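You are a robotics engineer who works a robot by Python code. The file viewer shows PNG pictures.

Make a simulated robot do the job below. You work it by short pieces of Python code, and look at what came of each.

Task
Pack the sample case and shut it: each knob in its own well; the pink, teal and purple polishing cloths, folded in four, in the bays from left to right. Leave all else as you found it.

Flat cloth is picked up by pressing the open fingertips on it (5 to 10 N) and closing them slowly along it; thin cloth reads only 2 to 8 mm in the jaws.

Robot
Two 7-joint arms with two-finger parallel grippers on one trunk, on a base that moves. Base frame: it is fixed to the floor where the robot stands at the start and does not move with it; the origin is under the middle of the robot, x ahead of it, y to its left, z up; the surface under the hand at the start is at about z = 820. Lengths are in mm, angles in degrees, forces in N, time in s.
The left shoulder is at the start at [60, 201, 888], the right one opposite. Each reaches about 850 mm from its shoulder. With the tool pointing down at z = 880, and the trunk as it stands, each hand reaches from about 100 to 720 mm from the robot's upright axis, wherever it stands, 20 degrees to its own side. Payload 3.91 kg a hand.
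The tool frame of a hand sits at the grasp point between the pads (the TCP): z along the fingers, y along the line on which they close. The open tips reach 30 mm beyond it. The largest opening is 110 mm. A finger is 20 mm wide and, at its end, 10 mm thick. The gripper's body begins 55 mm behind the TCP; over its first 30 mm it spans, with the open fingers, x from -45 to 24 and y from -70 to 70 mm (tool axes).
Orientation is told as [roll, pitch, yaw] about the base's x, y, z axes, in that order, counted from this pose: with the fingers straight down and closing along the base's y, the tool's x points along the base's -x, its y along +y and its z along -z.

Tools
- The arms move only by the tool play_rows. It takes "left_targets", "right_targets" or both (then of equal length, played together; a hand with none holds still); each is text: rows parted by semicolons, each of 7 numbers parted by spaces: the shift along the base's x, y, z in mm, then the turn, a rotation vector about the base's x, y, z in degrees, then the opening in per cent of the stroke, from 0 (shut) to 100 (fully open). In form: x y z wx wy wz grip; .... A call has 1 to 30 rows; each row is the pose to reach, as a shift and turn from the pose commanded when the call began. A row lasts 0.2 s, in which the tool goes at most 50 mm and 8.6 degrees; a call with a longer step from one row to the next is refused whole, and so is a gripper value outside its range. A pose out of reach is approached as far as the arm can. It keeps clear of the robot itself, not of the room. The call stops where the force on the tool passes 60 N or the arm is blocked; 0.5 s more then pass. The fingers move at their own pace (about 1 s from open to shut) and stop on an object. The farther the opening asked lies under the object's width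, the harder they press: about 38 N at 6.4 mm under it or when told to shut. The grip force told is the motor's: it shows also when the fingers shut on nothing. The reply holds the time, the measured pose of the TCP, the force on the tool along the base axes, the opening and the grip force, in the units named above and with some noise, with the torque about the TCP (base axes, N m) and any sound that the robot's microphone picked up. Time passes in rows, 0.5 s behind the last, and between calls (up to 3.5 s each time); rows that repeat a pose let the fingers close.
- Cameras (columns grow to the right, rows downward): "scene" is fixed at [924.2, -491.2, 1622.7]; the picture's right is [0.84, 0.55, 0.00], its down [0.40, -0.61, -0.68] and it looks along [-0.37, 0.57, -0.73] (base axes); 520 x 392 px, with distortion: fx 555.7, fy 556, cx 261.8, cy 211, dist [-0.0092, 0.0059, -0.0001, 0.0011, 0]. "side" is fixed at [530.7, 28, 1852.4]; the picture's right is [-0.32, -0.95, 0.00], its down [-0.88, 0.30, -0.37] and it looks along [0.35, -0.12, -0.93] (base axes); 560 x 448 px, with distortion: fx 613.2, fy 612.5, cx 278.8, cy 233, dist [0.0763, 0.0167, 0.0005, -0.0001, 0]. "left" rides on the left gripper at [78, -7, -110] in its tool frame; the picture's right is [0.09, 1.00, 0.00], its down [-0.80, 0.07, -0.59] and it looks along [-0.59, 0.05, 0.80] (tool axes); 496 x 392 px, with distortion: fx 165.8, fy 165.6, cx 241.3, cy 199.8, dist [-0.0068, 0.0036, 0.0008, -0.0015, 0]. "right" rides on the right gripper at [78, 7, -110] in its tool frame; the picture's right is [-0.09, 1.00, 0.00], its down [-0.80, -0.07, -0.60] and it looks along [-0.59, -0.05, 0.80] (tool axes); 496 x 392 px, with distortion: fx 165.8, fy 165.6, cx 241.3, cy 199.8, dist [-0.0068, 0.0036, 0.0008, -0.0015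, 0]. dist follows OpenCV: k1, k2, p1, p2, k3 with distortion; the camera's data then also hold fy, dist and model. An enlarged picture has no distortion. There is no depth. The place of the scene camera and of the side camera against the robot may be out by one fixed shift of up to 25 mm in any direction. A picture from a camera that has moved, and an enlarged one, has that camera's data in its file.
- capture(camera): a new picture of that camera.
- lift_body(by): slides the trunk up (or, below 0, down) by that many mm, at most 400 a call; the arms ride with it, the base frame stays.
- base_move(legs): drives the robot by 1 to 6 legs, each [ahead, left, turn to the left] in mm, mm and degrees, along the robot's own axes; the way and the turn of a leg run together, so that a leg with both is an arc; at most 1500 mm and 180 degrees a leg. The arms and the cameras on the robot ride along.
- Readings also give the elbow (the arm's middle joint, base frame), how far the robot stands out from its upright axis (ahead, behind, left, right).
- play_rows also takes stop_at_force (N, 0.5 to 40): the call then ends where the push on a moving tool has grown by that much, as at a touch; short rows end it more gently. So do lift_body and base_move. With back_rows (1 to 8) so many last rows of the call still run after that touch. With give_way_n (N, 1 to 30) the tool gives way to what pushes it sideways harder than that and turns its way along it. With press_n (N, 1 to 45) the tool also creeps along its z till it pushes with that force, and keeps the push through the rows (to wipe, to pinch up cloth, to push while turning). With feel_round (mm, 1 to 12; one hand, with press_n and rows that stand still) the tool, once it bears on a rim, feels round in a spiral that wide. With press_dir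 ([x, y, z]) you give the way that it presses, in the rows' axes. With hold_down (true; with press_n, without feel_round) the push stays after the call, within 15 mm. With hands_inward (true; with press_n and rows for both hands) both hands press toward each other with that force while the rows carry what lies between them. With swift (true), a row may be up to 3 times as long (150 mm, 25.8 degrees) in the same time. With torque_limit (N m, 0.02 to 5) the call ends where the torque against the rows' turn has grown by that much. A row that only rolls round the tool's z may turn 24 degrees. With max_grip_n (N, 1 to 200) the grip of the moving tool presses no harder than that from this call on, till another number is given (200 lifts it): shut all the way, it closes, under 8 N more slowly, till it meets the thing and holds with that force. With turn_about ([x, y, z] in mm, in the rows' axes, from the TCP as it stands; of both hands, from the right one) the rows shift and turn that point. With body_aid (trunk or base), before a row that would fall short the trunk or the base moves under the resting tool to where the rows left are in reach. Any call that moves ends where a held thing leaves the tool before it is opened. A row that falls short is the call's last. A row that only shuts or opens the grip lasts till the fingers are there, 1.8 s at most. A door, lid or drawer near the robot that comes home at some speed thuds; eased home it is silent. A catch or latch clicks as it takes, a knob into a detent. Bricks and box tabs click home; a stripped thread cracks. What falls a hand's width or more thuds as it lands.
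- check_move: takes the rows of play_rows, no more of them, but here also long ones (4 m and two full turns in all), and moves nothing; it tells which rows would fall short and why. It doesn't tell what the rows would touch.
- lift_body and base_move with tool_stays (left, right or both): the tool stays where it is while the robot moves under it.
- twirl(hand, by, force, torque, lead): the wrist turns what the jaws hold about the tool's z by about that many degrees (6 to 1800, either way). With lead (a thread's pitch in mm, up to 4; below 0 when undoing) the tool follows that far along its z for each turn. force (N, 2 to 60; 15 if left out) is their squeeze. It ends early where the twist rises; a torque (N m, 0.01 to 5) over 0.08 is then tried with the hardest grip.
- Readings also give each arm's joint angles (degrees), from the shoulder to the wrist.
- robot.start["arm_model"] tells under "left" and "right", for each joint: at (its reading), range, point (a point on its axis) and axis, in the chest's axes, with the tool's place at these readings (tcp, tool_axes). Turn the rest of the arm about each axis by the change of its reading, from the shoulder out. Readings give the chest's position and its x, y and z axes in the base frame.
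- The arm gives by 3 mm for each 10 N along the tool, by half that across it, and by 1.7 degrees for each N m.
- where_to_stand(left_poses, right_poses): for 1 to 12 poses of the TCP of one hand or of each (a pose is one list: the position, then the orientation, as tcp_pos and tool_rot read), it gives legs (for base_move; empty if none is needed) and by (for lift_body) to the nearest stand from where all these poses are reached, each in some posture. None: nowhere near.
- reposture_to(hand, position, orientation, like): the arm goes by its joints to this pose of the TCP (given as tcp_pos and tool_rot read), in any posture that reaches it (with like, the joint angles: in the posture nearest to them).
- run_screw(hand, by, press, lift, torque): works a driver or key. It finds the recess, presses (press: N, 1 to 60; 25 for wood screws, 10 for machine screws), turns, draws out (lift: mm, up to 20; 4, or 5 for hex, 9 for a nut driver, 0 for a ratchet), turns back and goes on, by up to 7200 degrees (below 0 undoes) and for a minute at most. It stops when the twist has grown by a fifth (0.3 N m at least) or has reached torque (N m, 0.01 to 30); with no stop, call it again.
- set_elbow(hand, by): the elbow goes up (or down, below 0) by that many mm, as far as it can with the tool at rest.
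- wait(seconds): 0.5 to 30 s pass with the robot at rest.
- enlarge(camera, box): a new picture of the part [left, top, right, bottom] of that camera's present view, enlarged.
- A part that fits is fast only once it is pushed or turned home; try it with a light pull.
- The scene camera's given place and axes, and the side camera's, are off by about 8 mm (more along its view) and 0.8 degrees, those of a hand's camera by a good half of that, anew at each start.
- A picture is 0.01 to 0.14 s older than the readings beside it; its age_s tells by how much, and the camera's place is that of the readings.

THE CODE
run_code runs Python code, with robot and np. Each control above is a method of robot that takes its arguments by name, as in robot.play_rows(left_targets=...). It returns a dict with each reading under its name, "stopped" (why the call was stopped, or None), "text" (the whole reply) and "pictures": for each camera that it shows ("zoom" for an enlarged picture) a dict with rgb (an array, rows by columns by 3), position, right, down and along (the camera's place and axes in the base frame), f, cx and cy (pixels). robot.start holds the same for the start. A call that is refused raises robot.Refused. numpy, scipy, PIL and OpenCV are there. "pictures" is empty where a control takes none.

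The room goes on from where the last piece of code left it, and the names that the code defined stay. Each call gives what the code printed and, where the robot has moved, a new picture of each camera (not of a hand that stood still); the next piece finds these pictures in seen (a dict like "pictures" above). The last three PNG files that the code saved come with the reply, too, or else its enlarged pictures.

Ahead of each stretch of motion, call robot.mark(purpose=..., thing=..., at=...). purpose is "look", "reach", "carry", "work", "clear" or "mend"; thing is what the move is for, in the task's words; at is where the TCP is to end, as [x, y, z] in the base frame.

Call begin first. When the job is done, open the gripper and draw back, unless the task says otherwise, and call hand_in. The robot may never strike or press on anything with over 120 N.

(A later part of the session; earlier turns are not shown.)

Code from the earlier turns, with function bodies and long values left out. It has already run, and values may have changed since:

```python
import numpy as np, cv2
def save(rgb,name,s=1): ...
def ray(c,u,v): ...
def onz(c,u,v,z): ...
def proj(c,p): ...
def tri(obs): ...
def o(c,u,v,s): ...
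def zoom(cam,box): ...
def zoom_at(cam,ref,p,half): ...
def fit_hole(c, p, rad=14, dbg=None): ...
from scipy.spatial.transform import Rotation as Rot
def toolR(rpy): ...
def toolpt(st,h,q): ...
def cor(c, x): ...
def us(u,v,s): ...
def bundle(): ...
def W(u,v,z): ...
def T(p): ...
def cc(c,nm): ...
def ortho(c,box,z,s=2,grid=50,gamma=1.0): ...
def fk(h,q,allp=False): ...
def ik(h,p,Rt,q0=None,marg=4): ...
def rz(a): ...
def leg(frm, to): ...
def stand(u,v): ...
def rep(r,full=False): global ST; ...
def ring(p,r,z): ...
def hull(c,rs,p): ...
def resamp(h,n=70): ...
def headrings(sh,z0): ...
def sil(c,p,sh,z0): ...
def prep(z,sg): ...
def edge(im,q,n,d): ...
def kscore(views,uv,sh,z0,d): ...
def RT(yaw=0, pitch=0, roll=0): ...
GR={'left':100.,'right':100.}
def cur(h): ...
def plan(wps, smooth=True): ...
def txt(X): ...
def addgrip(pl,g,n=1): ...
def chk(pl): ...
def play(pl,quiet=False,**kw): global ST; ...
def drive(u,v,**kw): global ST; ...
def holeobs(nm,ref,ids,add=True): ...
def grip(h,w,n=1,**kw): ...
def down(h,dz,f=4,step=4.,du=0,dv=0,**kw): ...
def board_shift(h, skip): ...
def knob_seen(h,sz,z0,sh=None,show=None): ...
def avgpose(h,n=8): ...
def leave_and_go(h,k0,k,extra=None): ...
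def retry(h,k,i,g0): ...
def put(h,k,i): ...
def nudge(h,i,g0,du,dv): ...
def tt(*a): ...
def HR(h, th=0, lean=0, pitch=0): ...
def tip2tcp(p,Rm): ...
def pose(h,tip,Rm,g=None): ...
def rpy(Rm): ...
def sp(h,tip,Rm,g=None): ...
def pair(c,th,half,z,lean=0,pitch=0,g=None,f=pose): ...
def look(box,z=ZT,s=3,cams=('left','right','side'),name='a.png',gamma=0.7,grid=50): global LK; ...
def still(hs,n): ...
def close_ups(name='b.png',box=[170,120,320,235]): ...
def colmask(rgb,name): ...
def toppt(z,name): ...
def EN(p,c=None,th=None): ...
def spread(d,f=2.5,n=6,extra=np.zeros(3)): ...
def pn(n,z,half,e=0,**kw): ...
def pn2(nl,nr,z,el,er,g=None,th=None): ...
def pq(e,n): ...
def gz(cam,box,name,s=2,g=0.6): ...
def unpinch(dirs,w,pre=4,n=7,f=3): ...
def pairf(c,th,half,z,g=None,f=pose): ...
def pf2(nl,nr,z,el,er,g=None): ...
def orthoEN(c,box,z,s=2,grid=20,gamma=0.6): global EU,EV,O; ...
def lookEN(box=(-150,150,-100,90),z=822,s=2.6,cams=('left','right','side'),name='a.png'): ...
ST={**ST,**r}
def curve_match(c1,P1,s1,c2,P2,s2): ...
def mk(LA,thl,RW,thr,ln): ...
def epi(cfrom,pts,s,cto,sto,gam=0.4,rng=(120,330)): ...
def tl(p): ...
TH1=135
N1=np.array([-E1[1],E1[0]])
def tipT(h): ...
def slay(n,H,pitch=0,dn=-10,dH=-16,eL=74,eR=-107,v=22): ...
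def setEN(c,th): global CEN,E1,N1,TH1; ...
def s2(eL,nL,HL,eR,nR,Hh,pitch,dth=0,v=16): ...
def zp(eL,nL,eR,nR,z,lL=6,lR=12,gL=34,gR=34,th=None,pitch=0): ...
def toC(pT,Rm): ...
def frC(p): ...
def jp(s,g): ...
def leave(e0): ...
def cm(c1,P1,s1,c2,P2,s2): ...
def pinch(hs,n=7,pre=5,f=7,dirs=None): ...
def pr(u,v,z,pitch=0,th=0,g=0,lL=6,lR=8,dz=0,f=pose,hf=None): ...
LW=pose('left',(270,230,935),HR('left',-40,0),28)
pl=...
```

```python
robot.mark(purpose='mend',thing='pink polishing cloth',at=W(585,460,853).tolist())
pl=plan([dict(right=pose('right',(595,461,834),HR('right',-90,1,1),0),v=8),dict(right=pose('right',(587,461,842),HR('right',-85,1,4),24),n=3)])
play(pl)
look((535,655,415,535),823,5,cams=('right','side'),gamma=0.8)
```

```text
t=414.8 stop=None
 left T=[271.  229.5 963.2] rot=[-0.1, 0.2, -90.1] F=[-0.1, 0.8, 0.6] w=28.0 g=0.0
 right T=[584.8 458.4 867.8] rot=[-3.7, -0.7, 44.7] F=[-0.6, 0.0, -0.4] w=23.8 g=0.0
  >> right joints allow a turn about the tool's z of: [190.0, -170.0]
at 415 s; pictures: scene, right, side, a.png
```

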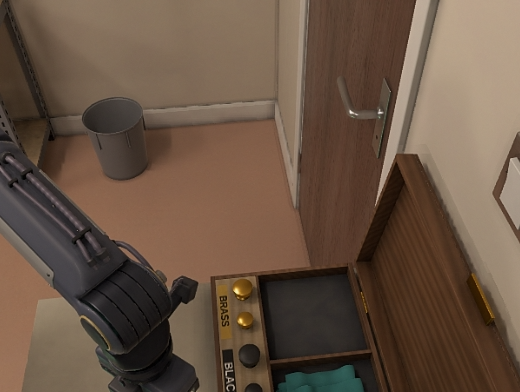

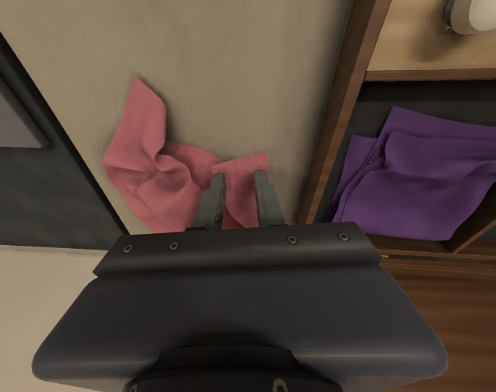

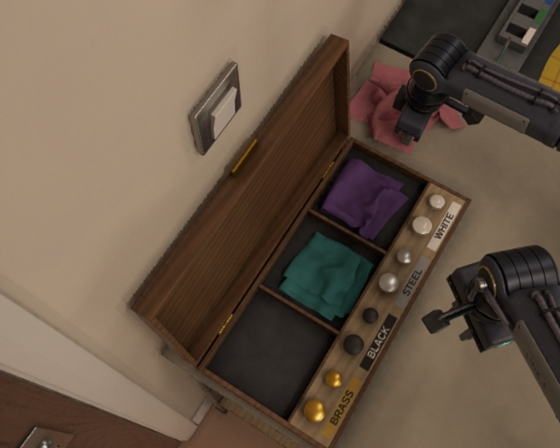

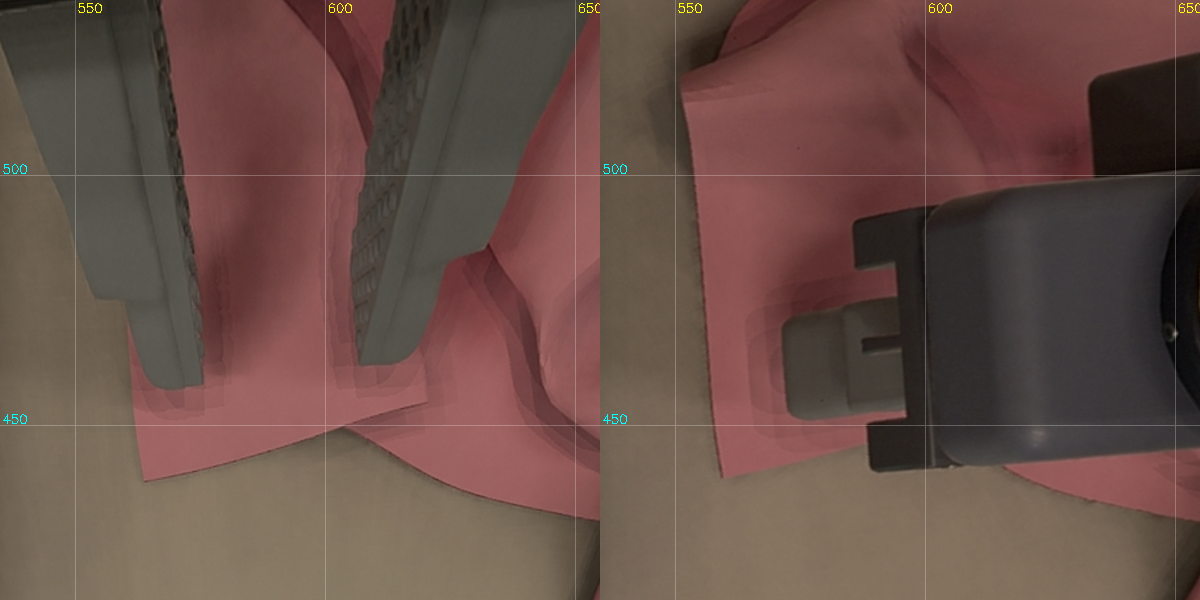

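```python
print('free',ST['right_ft_torque'],ST['left_ft_torque'])
pl=plan([dict(right=pose('right',(580.5,456,836),HR('right',-82,1,1.5),22),v=8),dict(right=pose('right',(580.5,456,826),HR('right',-82,1,1.5),22),v=7)])
play(pl,quiet=True); t0=np.array(ST['right_ft_torque']); print('before',t0,ST['right_wrist_force'])
play(still(('right',),4),press_n=8,press_dir=[0,0,-1],hold_down=True)
Rm=cur('right')[1]; print(ST['right_ft_torque'],Rm.T@np.array(ST['right_ft_torque']),ST.get('right_mean force'))
zr=gz('right',[185,130,295,217],'a.png',2,0.8)
```

```text
free [-0.01, 0.01, -0.01] [0.0, -0.01, -0.01]
  >> right joints allow a turn about the tool's z of: [190.0, -160.0]
before [-0.04 -0.01  0.  ] [-0.1, 0.4, 0.6]
t=417.3 stop=None
 left T=[271.7 229.7 963.4] rot=[-0.1, 0.2, -90.1] F=[0.5, -0.4, -0.1] w=28.0 g=0.1
 right T=[579.5 457.1 852.1] rot=[-1.6, -1.3, 48.1] F=[-0.7, 0.1, 8.0] w=23.0 g=0.1
  >> right joints allow a turn about the tool's z of: [190.0, -160.0]
[0.02, 0.08, -0.01] [-0.07265594  0.03885067  0.01057072] [0.04, -0.07, 3.55]
at 417 s; pictures: scene, right, side, a.png
```

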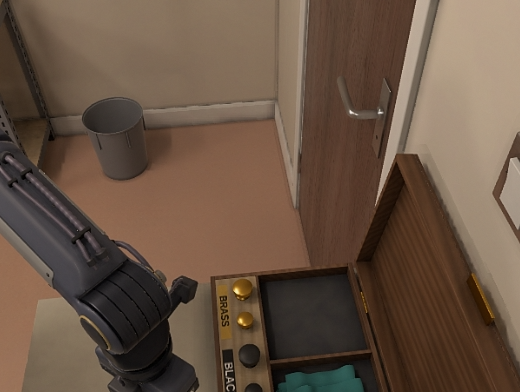

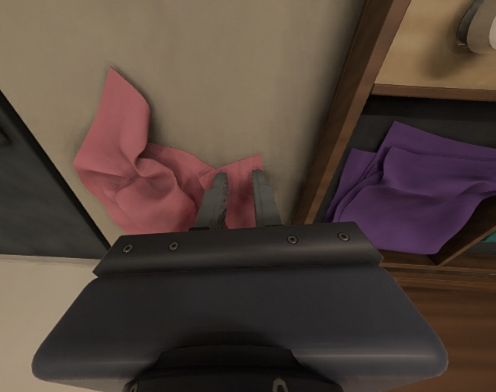

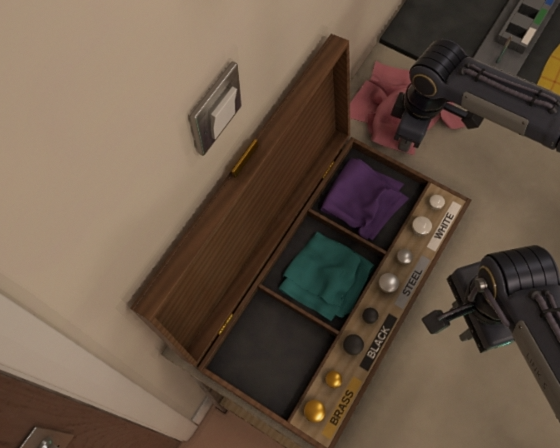

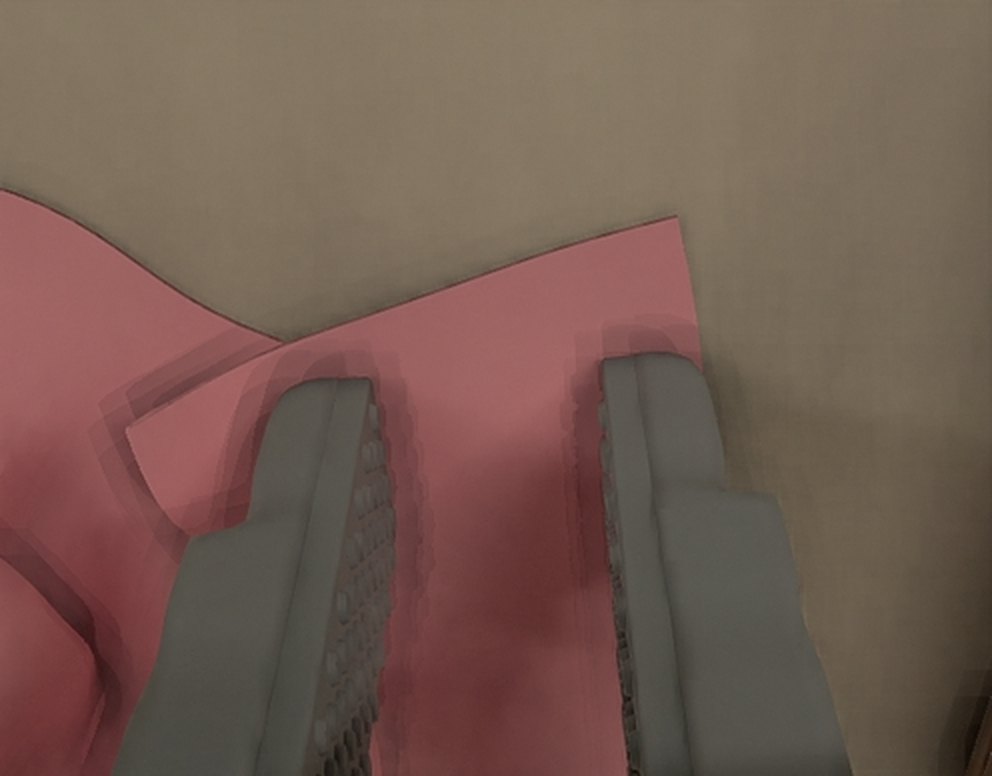

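```python
rv=Rot.from_matrix(HR('right',-82,1,0.8)@HR('right',-82,1,1.5).T).as_rotvec(degrees=True)
g0=GR['right']; rows=[[0,0,0,*rv,g0]]+[[0,0,0,*rv,g] for g in (g0*.87,g0*.74,g0*.61,g0*.48,g0*.35,0,0,0)]
play({'right':np.array(rows,float)},press_n=8,press_dir=[0,0,-1],quiet=True)
if ST['stopped'] or ST['right_grip_force']<25:
    GR['right']=0.; play(still(('right',),1),quiet=True)
rep(ST)
zr=gz('right',[185,130,295,217],'a.png',2,0.8)
```

```text
>> right joints allow a turn about the tool's z of: [190.0, -160.0]
  >> right joints allow a turn about the tool's z of: [190.0, -160.0]
t=425.4 stop=None
 left T=[271.7 229.8 963.5] rot=[-0.1, 0.2, -90.1] F=[-0.4, 0.9, 1.0] w=28.0 g=0.1
 right T=[581.8 458.3 851.1] rot=[-1.2, -1.2, 48.0] F=[1.3, -1.4, 7.9] w=3.2 g=5.2
at 425 s; pictures: scene, right, side, a.png
```

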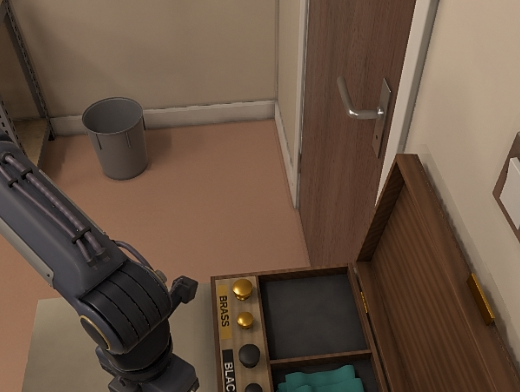

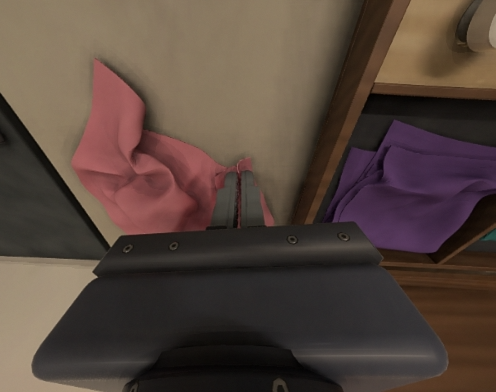

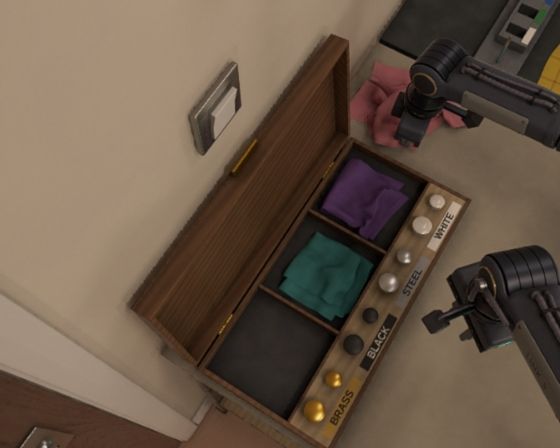

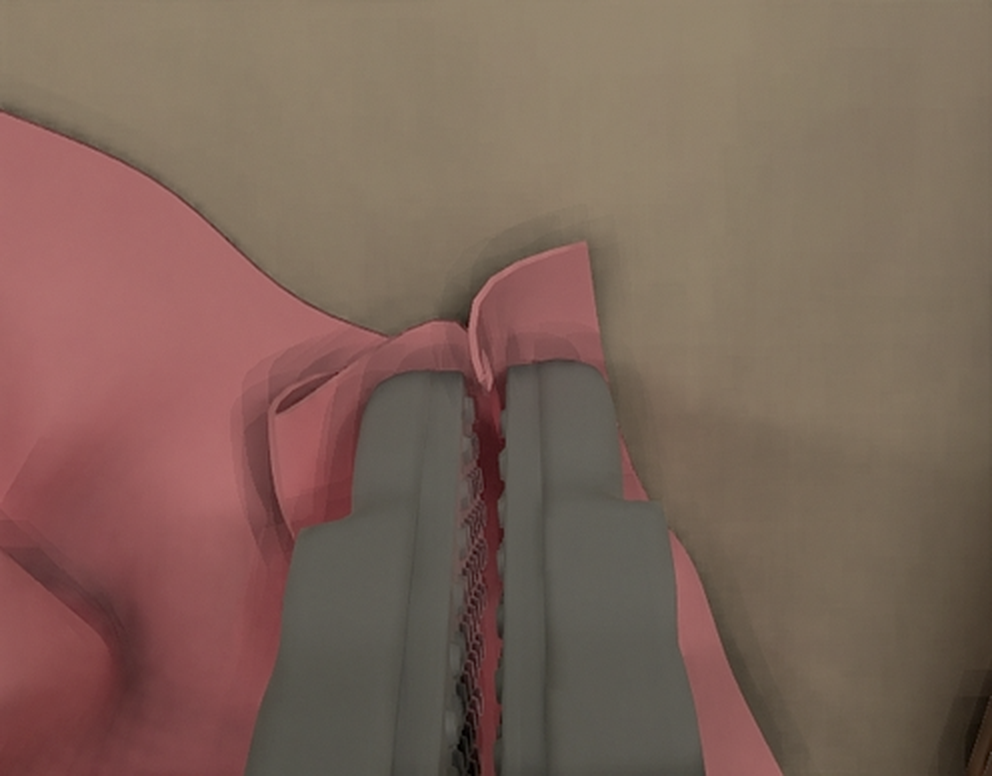

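```python
r=robot.play_rows(right_targets='0 0 0 0 0 0 5; 0 0 0 0 0 0 0; 0 0 0 0 0 0 0'); ST={**ST,**r}; GR['right']=0.; rep(ST)
zr=gz('right',[185,130,295,217],'a.png',1.6,0.8)
```

```text
t=427.1 stop=None
 left T=[271.8 230.  963.5] rot=[-0.1, 0.2, -90.1] F=[0.3, -0.5, -0.1] w=28.0 g=0.1
 right T=[581.8 458.7 851.2] rot=[-1.3, -1.2, 48.1] F=[-0.6, 0.0, 2.3] w=1.7 g=37.4
at 427 s; pictures: scene, side, a.png
```

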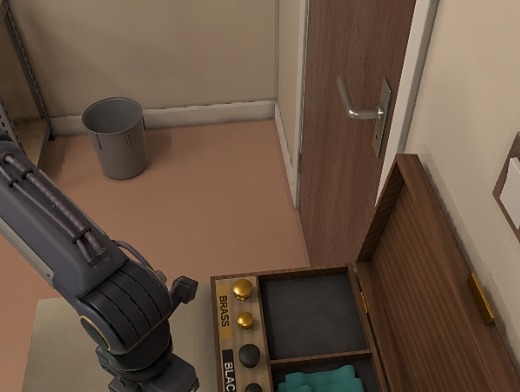

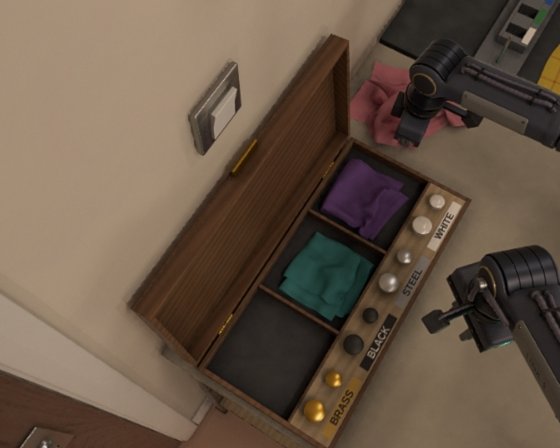

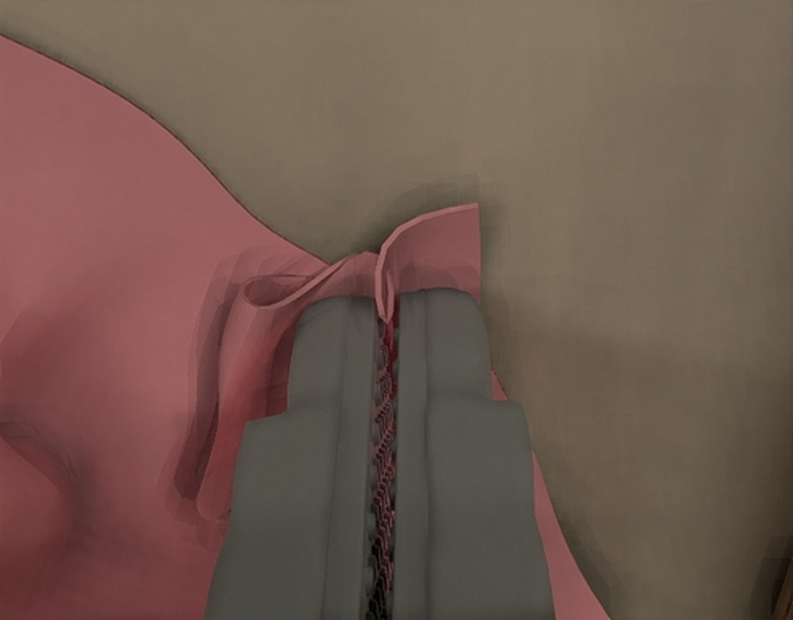

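```python
robot.mark(purpose='carry',thing='pink polishing cloth',at=W(598,60,872).tolist())
pl=plan([dict(right=pose('right',(584,448,838),HR('right',-84,0,0),0),v=12),dict(right=pose('right',(592,380,846),HR('right',-88,0),0),v=24),
         dict(left=pose('left',(300,225,933),HR('left',-50,0),26),right=pose('right',(598,120,842),HR('right',-90,0),0),v=32),dict(left=pose('left',(320,222,932),HR('left',-55,0),26),right=pose('right',(598,55,838),HR('right',-90,0),0),v=22)])
t=chk(pl); print(t)
if 'every row' in t:
    play(pl)
    look((470,760,20,400),823,2.2,cams=('right','side','left'),gamma=0.8)
```

```text
every row is in reach
t=431.6 stop=None
 left T=[318.7 221.5 961.8] rot=[-0.2, 0.1, -105.1] F=[0.2, -0.8, 0.2] w=26.2 g=0.0
 right T=[596.2  53.1 863.5] rot=[0.1, 0.4, 40.2] F=[0.5, -0.1, -0.3] w=1.7 g=37.9
  >> left joints allow a turn about the tool's z of: [90.0, -330.0] | right joints allow a turn about the tool's z of: [260.0, -180.0]
at 432 s; pictures: scene, right, left, side, a.png
```

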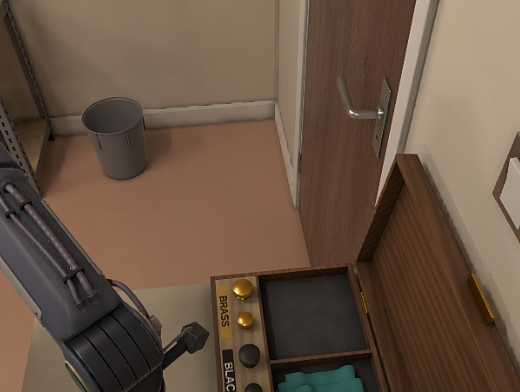

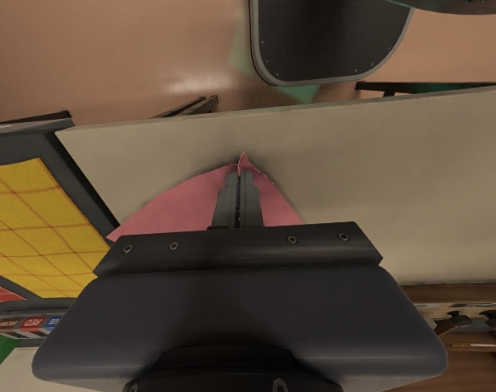

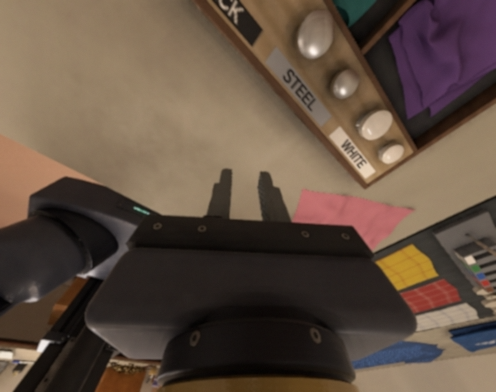

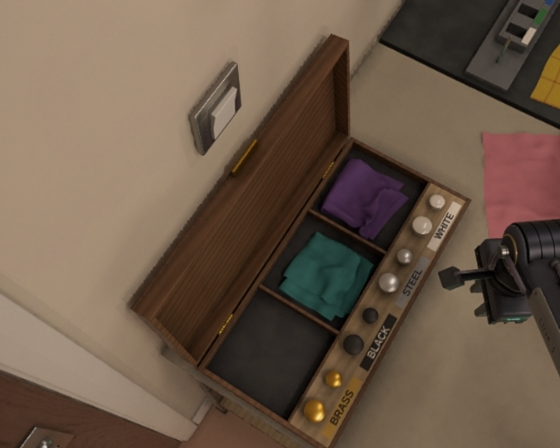

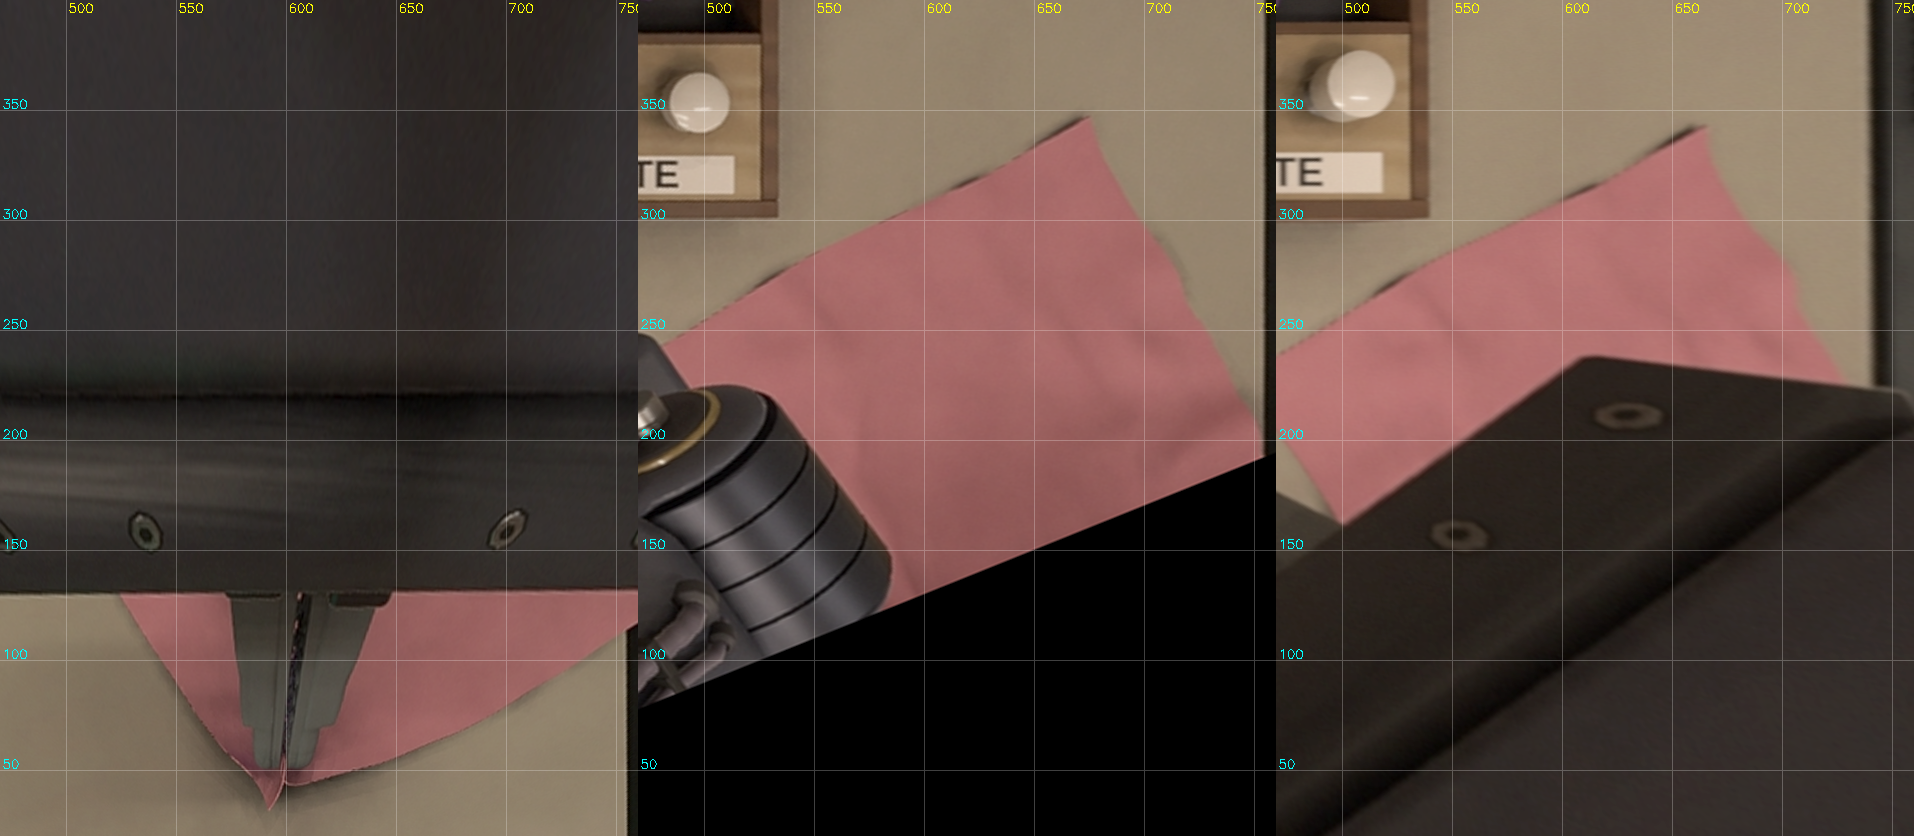

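```python
robot.mark(purpose='reach',thing='pink polishing cloth',at=W(478,228,853).tolist())
pl=plan([dict(left=pose('left',(420,226,900),HR('left',-57,0),25),v=32),dict(left=pose('left',(477,228,856),HR('left',-58,0),25),v=22)])
print(chk(pl)); play(pl)
look((425,545,170,290),822,5,cams=('left','side'),gamma=0.8,grid=20)
```

```text
every row is in reach
t=433.8 stop=None
 left T=[477.  227.2 885.4] rot=[0.3, 0.0, -107.7] F=[0.5, 0.0, -0.5] w=26.2 g=0.1
 right T=[596.6  53.2 863.4] rot=[0.0, 0.2, 40.2] F=[-0.5, 0.5, 0.8] w=1.7 g=37.8
  >> left joints allow a turn about the tool's z of: [90.0, -300.0]
at 434 s; pictures: scene, left, side, a.png
```

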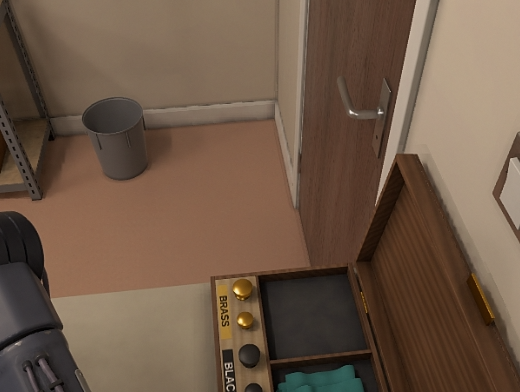

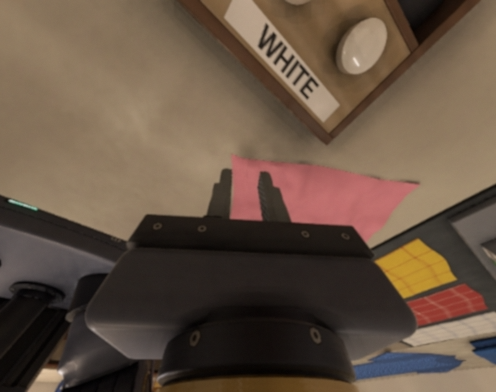

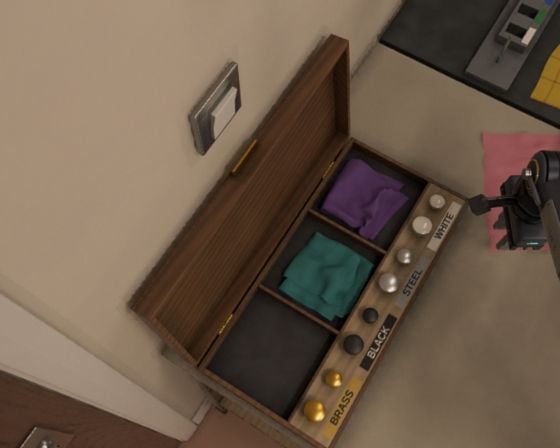

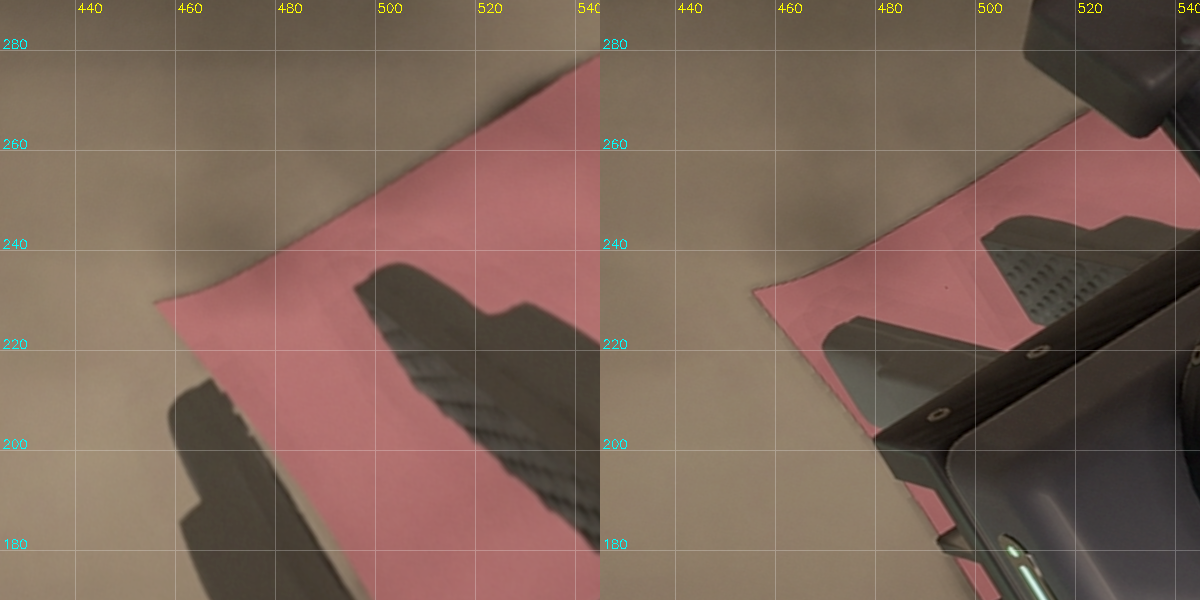

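```python
def pinch(hs,n=6,pre=4,f=8,wend=7.5):
    pl={}
    for h in hs:
        g=np.linspace(GR[h],wend/1.1,n+1)[1:]
        pl[h]=np.array([[0,0,0,0,0,0,GR[h]]]*pre+[[0,0,0,0,0,0,x] for x in g],float)
    play(pl,press_n=f,press_dir=[0,0,-1],quiet=True)
    for h in hs: GR[h]=0.
    play(still(hs,2),quiet=True); rep(ST)
pl=plan([dict(left=pose('left',(485,226,838),HR('left',-56,0),24),v=12),dict(left=pose('left',(485,226,826),HR('left',-56,0),24),v=8)])
play(pl,quiet=True)
pinch(('left',),n=5,pre=4,f=8)
zl=gz('left',[190,130,300,217],'a.png',1.8,0.8)
```

```text
>> left joints allow a turn about the tool's z of: [100.0, -300.0]
  >> left joints allow a turn about the tool's z of: [100.0, -300.0]
  >> left joints allow a turn about the tool's z of: [100.0, -300.0]
t=444.3 stop=None
 left T=[484.9 226.9 850.8] rot=[0.3, 0.0, -105.9] F=[-0.3, -0.2, 8.8] w=0.0 g=19.5
 right T=[596.5  53.1 863.5] rot=[0.0, 0.2, 40.2] F=[-0.4, 0.6, 0.8] w=1.7 g=37.7
at 444 s; pictures: scene, left, side, a.png
```

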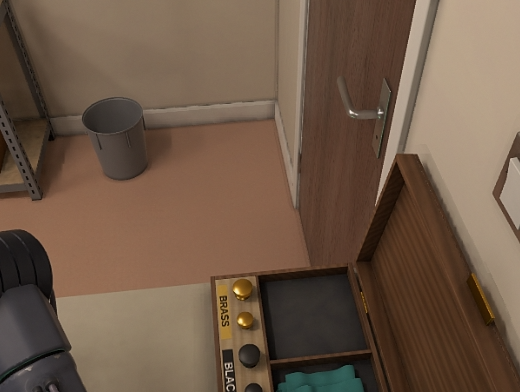

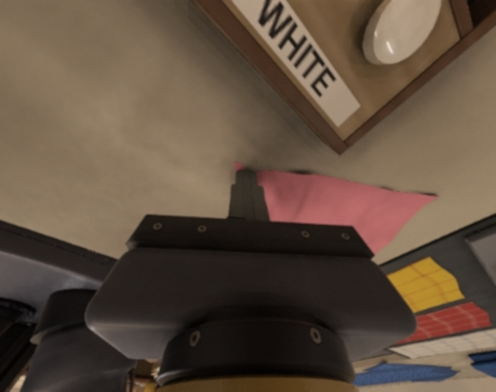

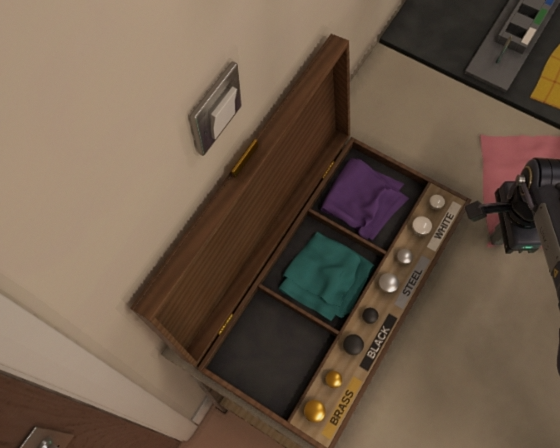

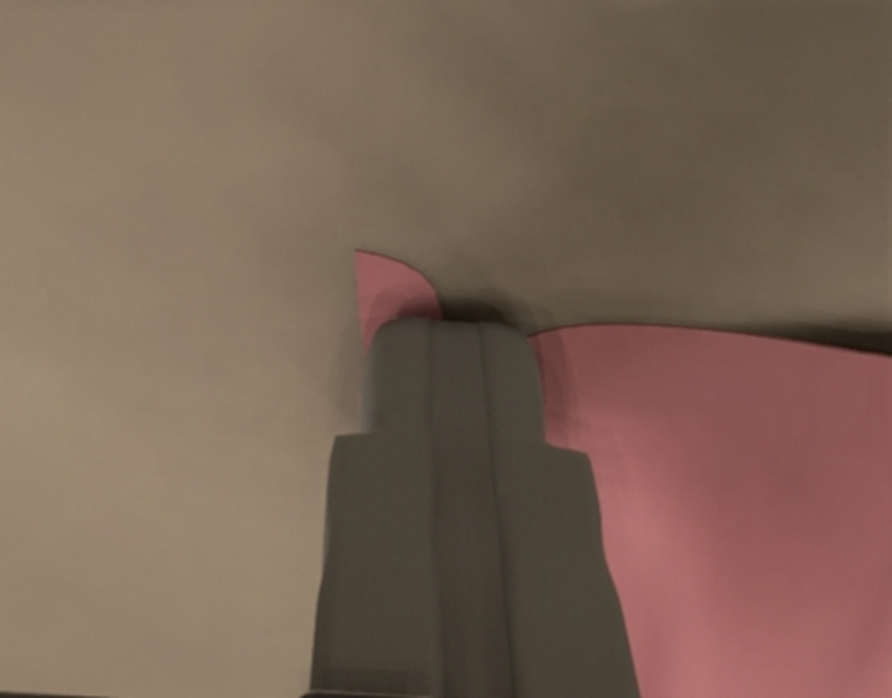

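```python
pl=plan([dict(left=pose('left',(485,226.5,842),HR('left',-56,0),0),v=8)])
play(pl)
zl=gz('left',[190,130,300,217],'a.png',1.8,0.8)
zs=gz('side',[470,200,550,264],'b.png',1.6,0.8)
```

```text
t=445.8 stop=None
 left T=[484.4 226.6 868.8] rot=[-0.6, -0.1, -106.4] F=[0.5, -0.5, -0.7] w=0.0 g=19.6
 right T=[596.6  53.2 863.5] rot=[0.1, 0.4, 40.2] F=[-0.3, 0.2, 0.1] w=1.7 g=37.8
  >> left joints allow a turn about the tool's z of: [100.0, -300.0]
at 446 s; pictures: scene, left, side, a.png, b.png
```

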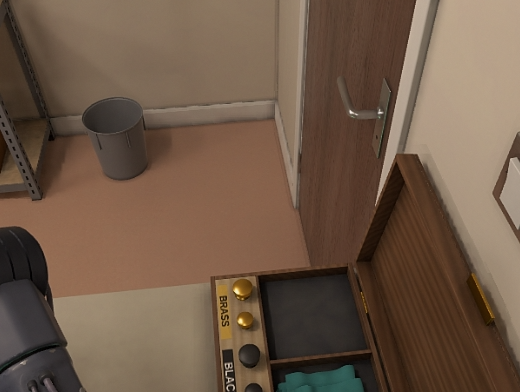

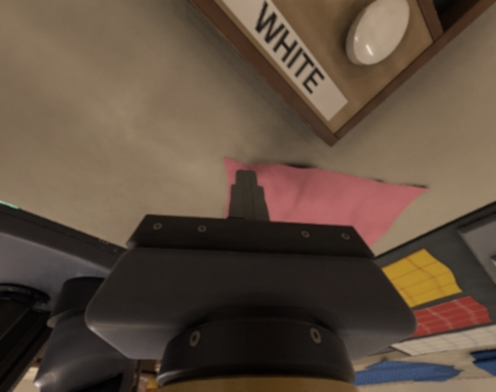

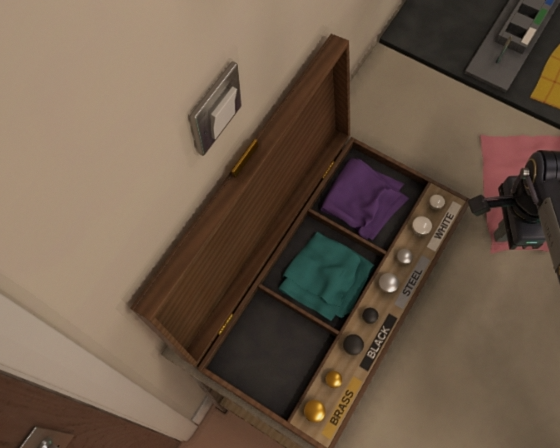

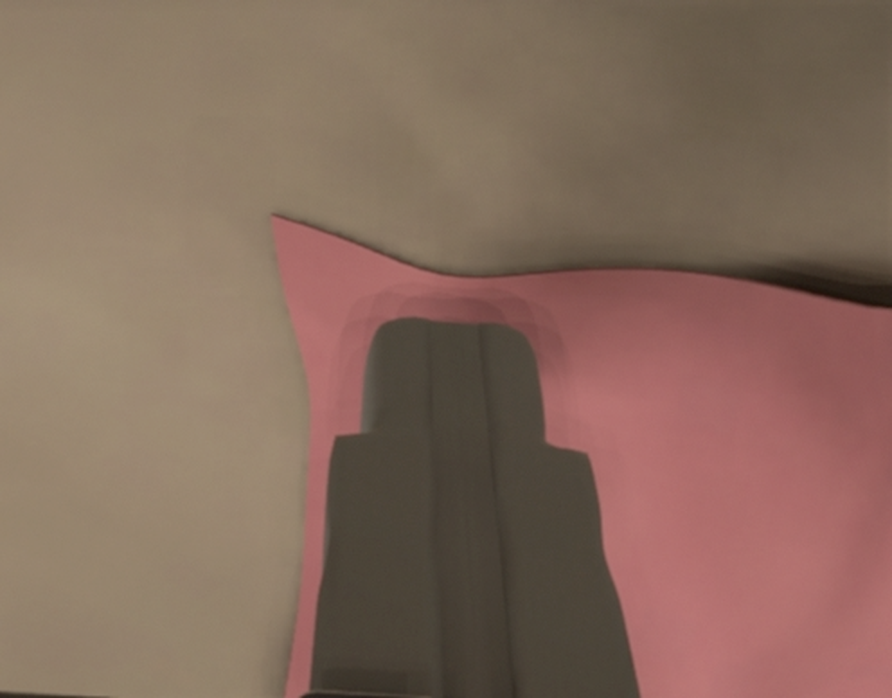

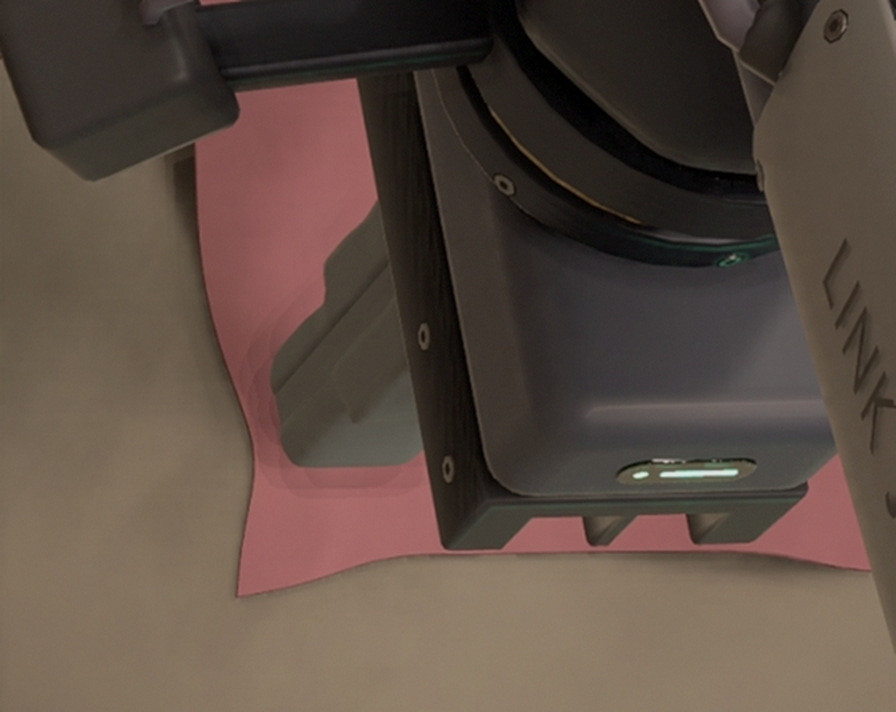

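```python
robot.mark(purpose='mend',thing='pink polishing cloth',at=W(490,228,852).tolist())
pl=plan([dict(left=pose('left',(490,228,840),HR('left',-56,0),33),n=3)]); play(pl,quiet=True)
look((425,545,170,290),822,5,cams=('left','side'),gamma=0.8,grid=20)
```

```text
>> left joints allow a turn about the tool's z of: [100.0, -290.0]
at 447 s; pictures: scene, left, side, a.png
```

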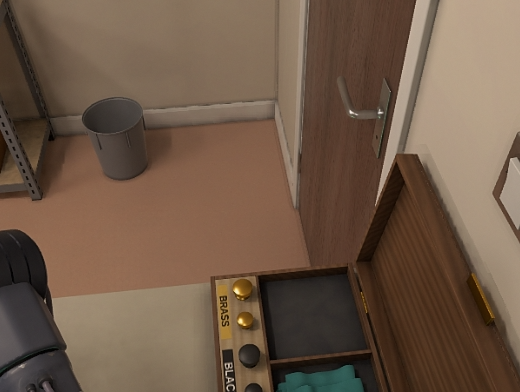

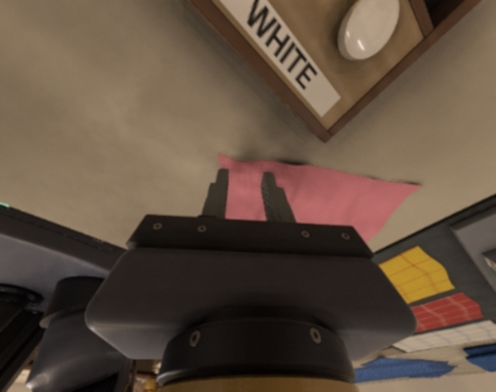

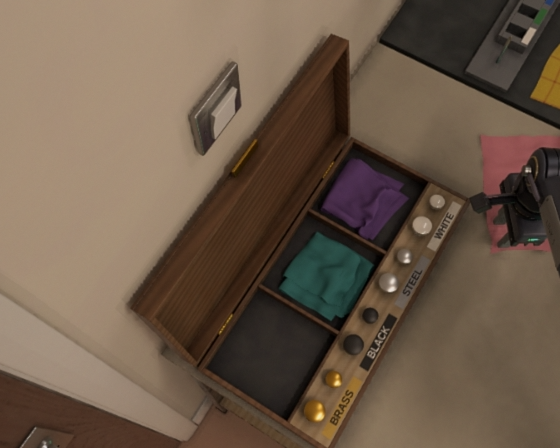

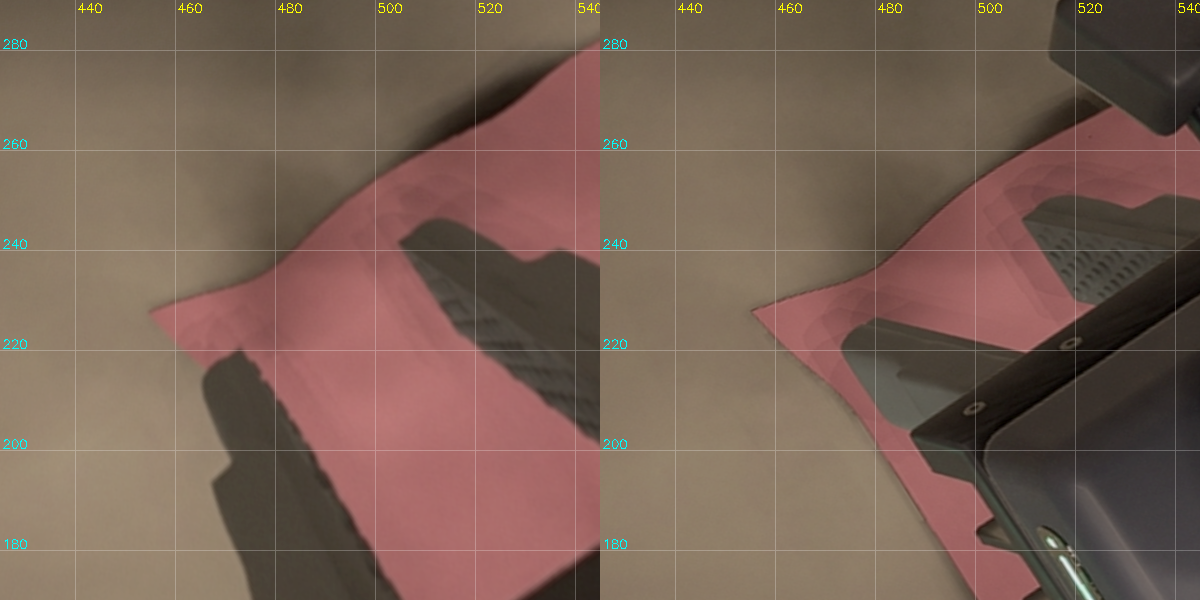

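```python
pl=plan([dict(left=pose('left',(491,226.5,826),HR('left',-56,0),33),v=7)])
play(pl,quiet=True)
pinch(('left',),n=8,pre=4,f=7,wend=7)
zl=gz('left',[190,130,300,217],'a.png',1.8,0.8)
```

```text
>> left joints allow a turn about the tool's z of: [100.0, -290.0]
  >> left joints allow a turn about the tool's z of: [100.0, -290.0]
  >> left joints allow a turn about the tool's z of: [100.0, -290.0]
t=454.8 stop=None
 left T=[491.1 226.  850.7] rot=[0.4, 0.2, -105.9] F=[0.8, 0.7, 8.1] w=1.9 g=34.5
 right T=[596.5  53.1 863.5] rot=[0.1, 0.2, 40.2] F=[-0.4, -0.5, -0.2] w=1.7 g=38.2
at 455 s; pictures: scene, left, side, a.png
```

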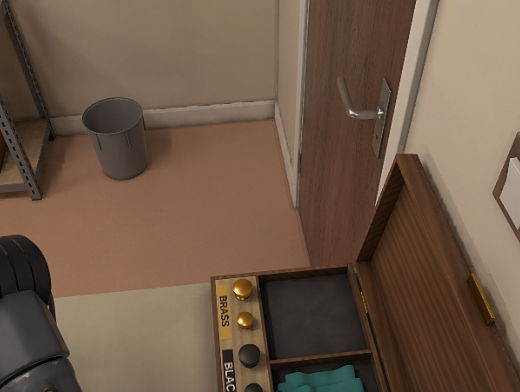

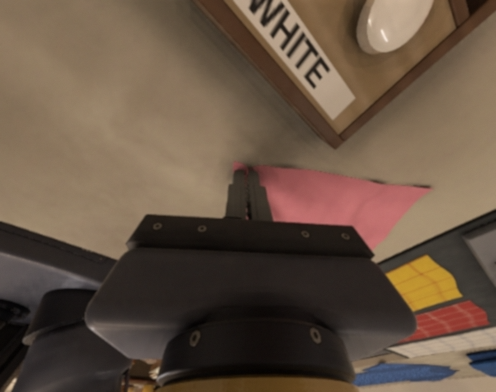

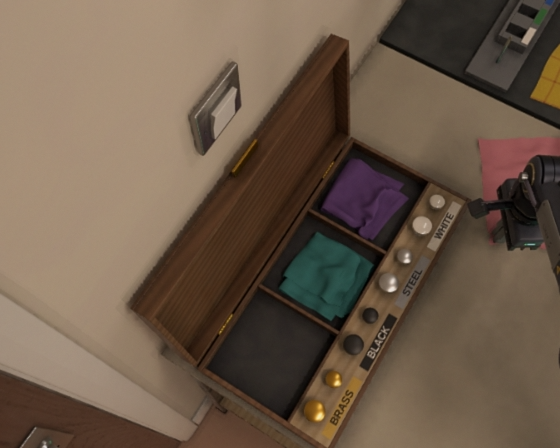

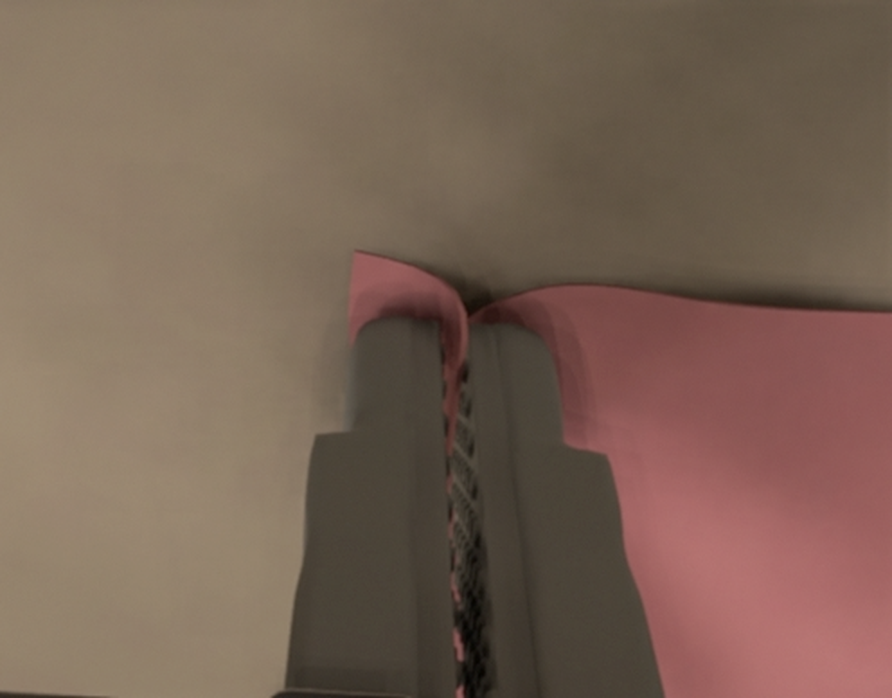

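```python
setEN((292,150),130)
def p1(c,z,th=None,hf=104,dz=-11,thR=None,v=22,pitch=0,dn=0):
    th=TH1-180 if th is None else th
    e=np.array([np.cos(np.radians(th)),np.sin(np.radians(th))]); c=np.array(c,float)
    return dict(left=pose('left',(*(c-e*hf+dn*N1),z+dz),HR('left',th,0,pitch),0),right=pose('right',(*(c+e*hf),z),HR('right',th if thR is None else thR,0,pitch),0),v=v)
wp=[p1((544,140),846,-58.5,101.5,-4,-82,v=12),p1((540,138),935,-57,103,-11,-66,v=28),p1((500,125),1040,-55,104,v=34),p1((380,108),1064,-52,104,v=38),p1(pq(0,88),1058,v=30)]
full=wp+[p1(pq(0,84),1036),p1(pq(0,58),1016),p1(pq(0,0),975),p1(pq(0,-58),925),p1(pq(0,-10),885),p1(pq(0,18),832)]
print(chk(plan(full)))
pl=plan(wp); t=chk(pl); print(len(pl['left']),t)
if 'every row' in t:
    robot.mark(purpose='carry',thing='pink polishing cloth',at=W(*pq(0,88),1088).tolist())
    play(pl)
```

```text
every row is in reach
20 every row is in reach
t=459.9 stop=None
 left T=[ 157.2  173.8 1072.2] rot=[-0.4, -0.1, -100.2] F=[0.4, -0.1, 0.0] w=1.9 g=34.1
 right T=[ 288.9   14.7 1088.3] rot=[0.0, 0.0, 79.8] F=[0.5, 0.8, -0.5] w=1.7 g=37.8
  >> left joints allow a turn about the tool's z of: [70.0, -290.0] | right joints allow a turn about the tool's z of: [150.0, -200.0]
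at 460 s; pictures: scene, right, left, side
```

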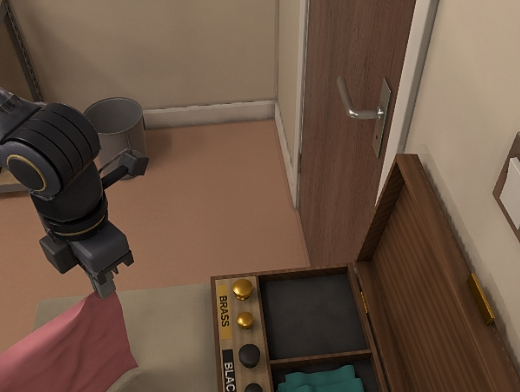

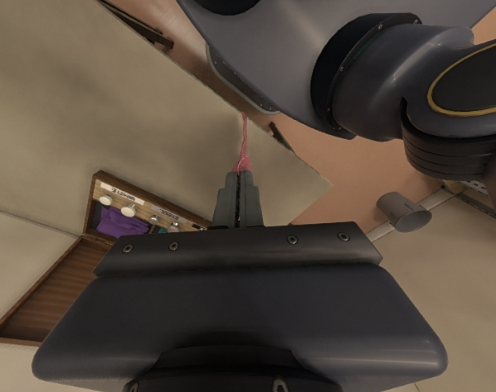

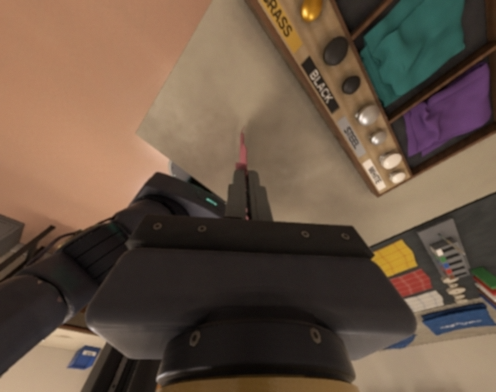

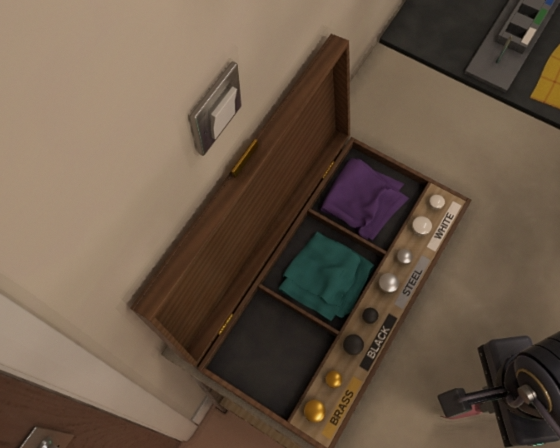

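```python
zc=gz('scene',[0,230,170,392],'a.png',2,0.8)
zr=gz('right',[150,50,330,230],'b.png',2,0.8)
zl=gz('left',[150,50,330,230],'c.png',2,0.8)
```

```text
at 461 s; pictures: a.png, b.png, c.png
```

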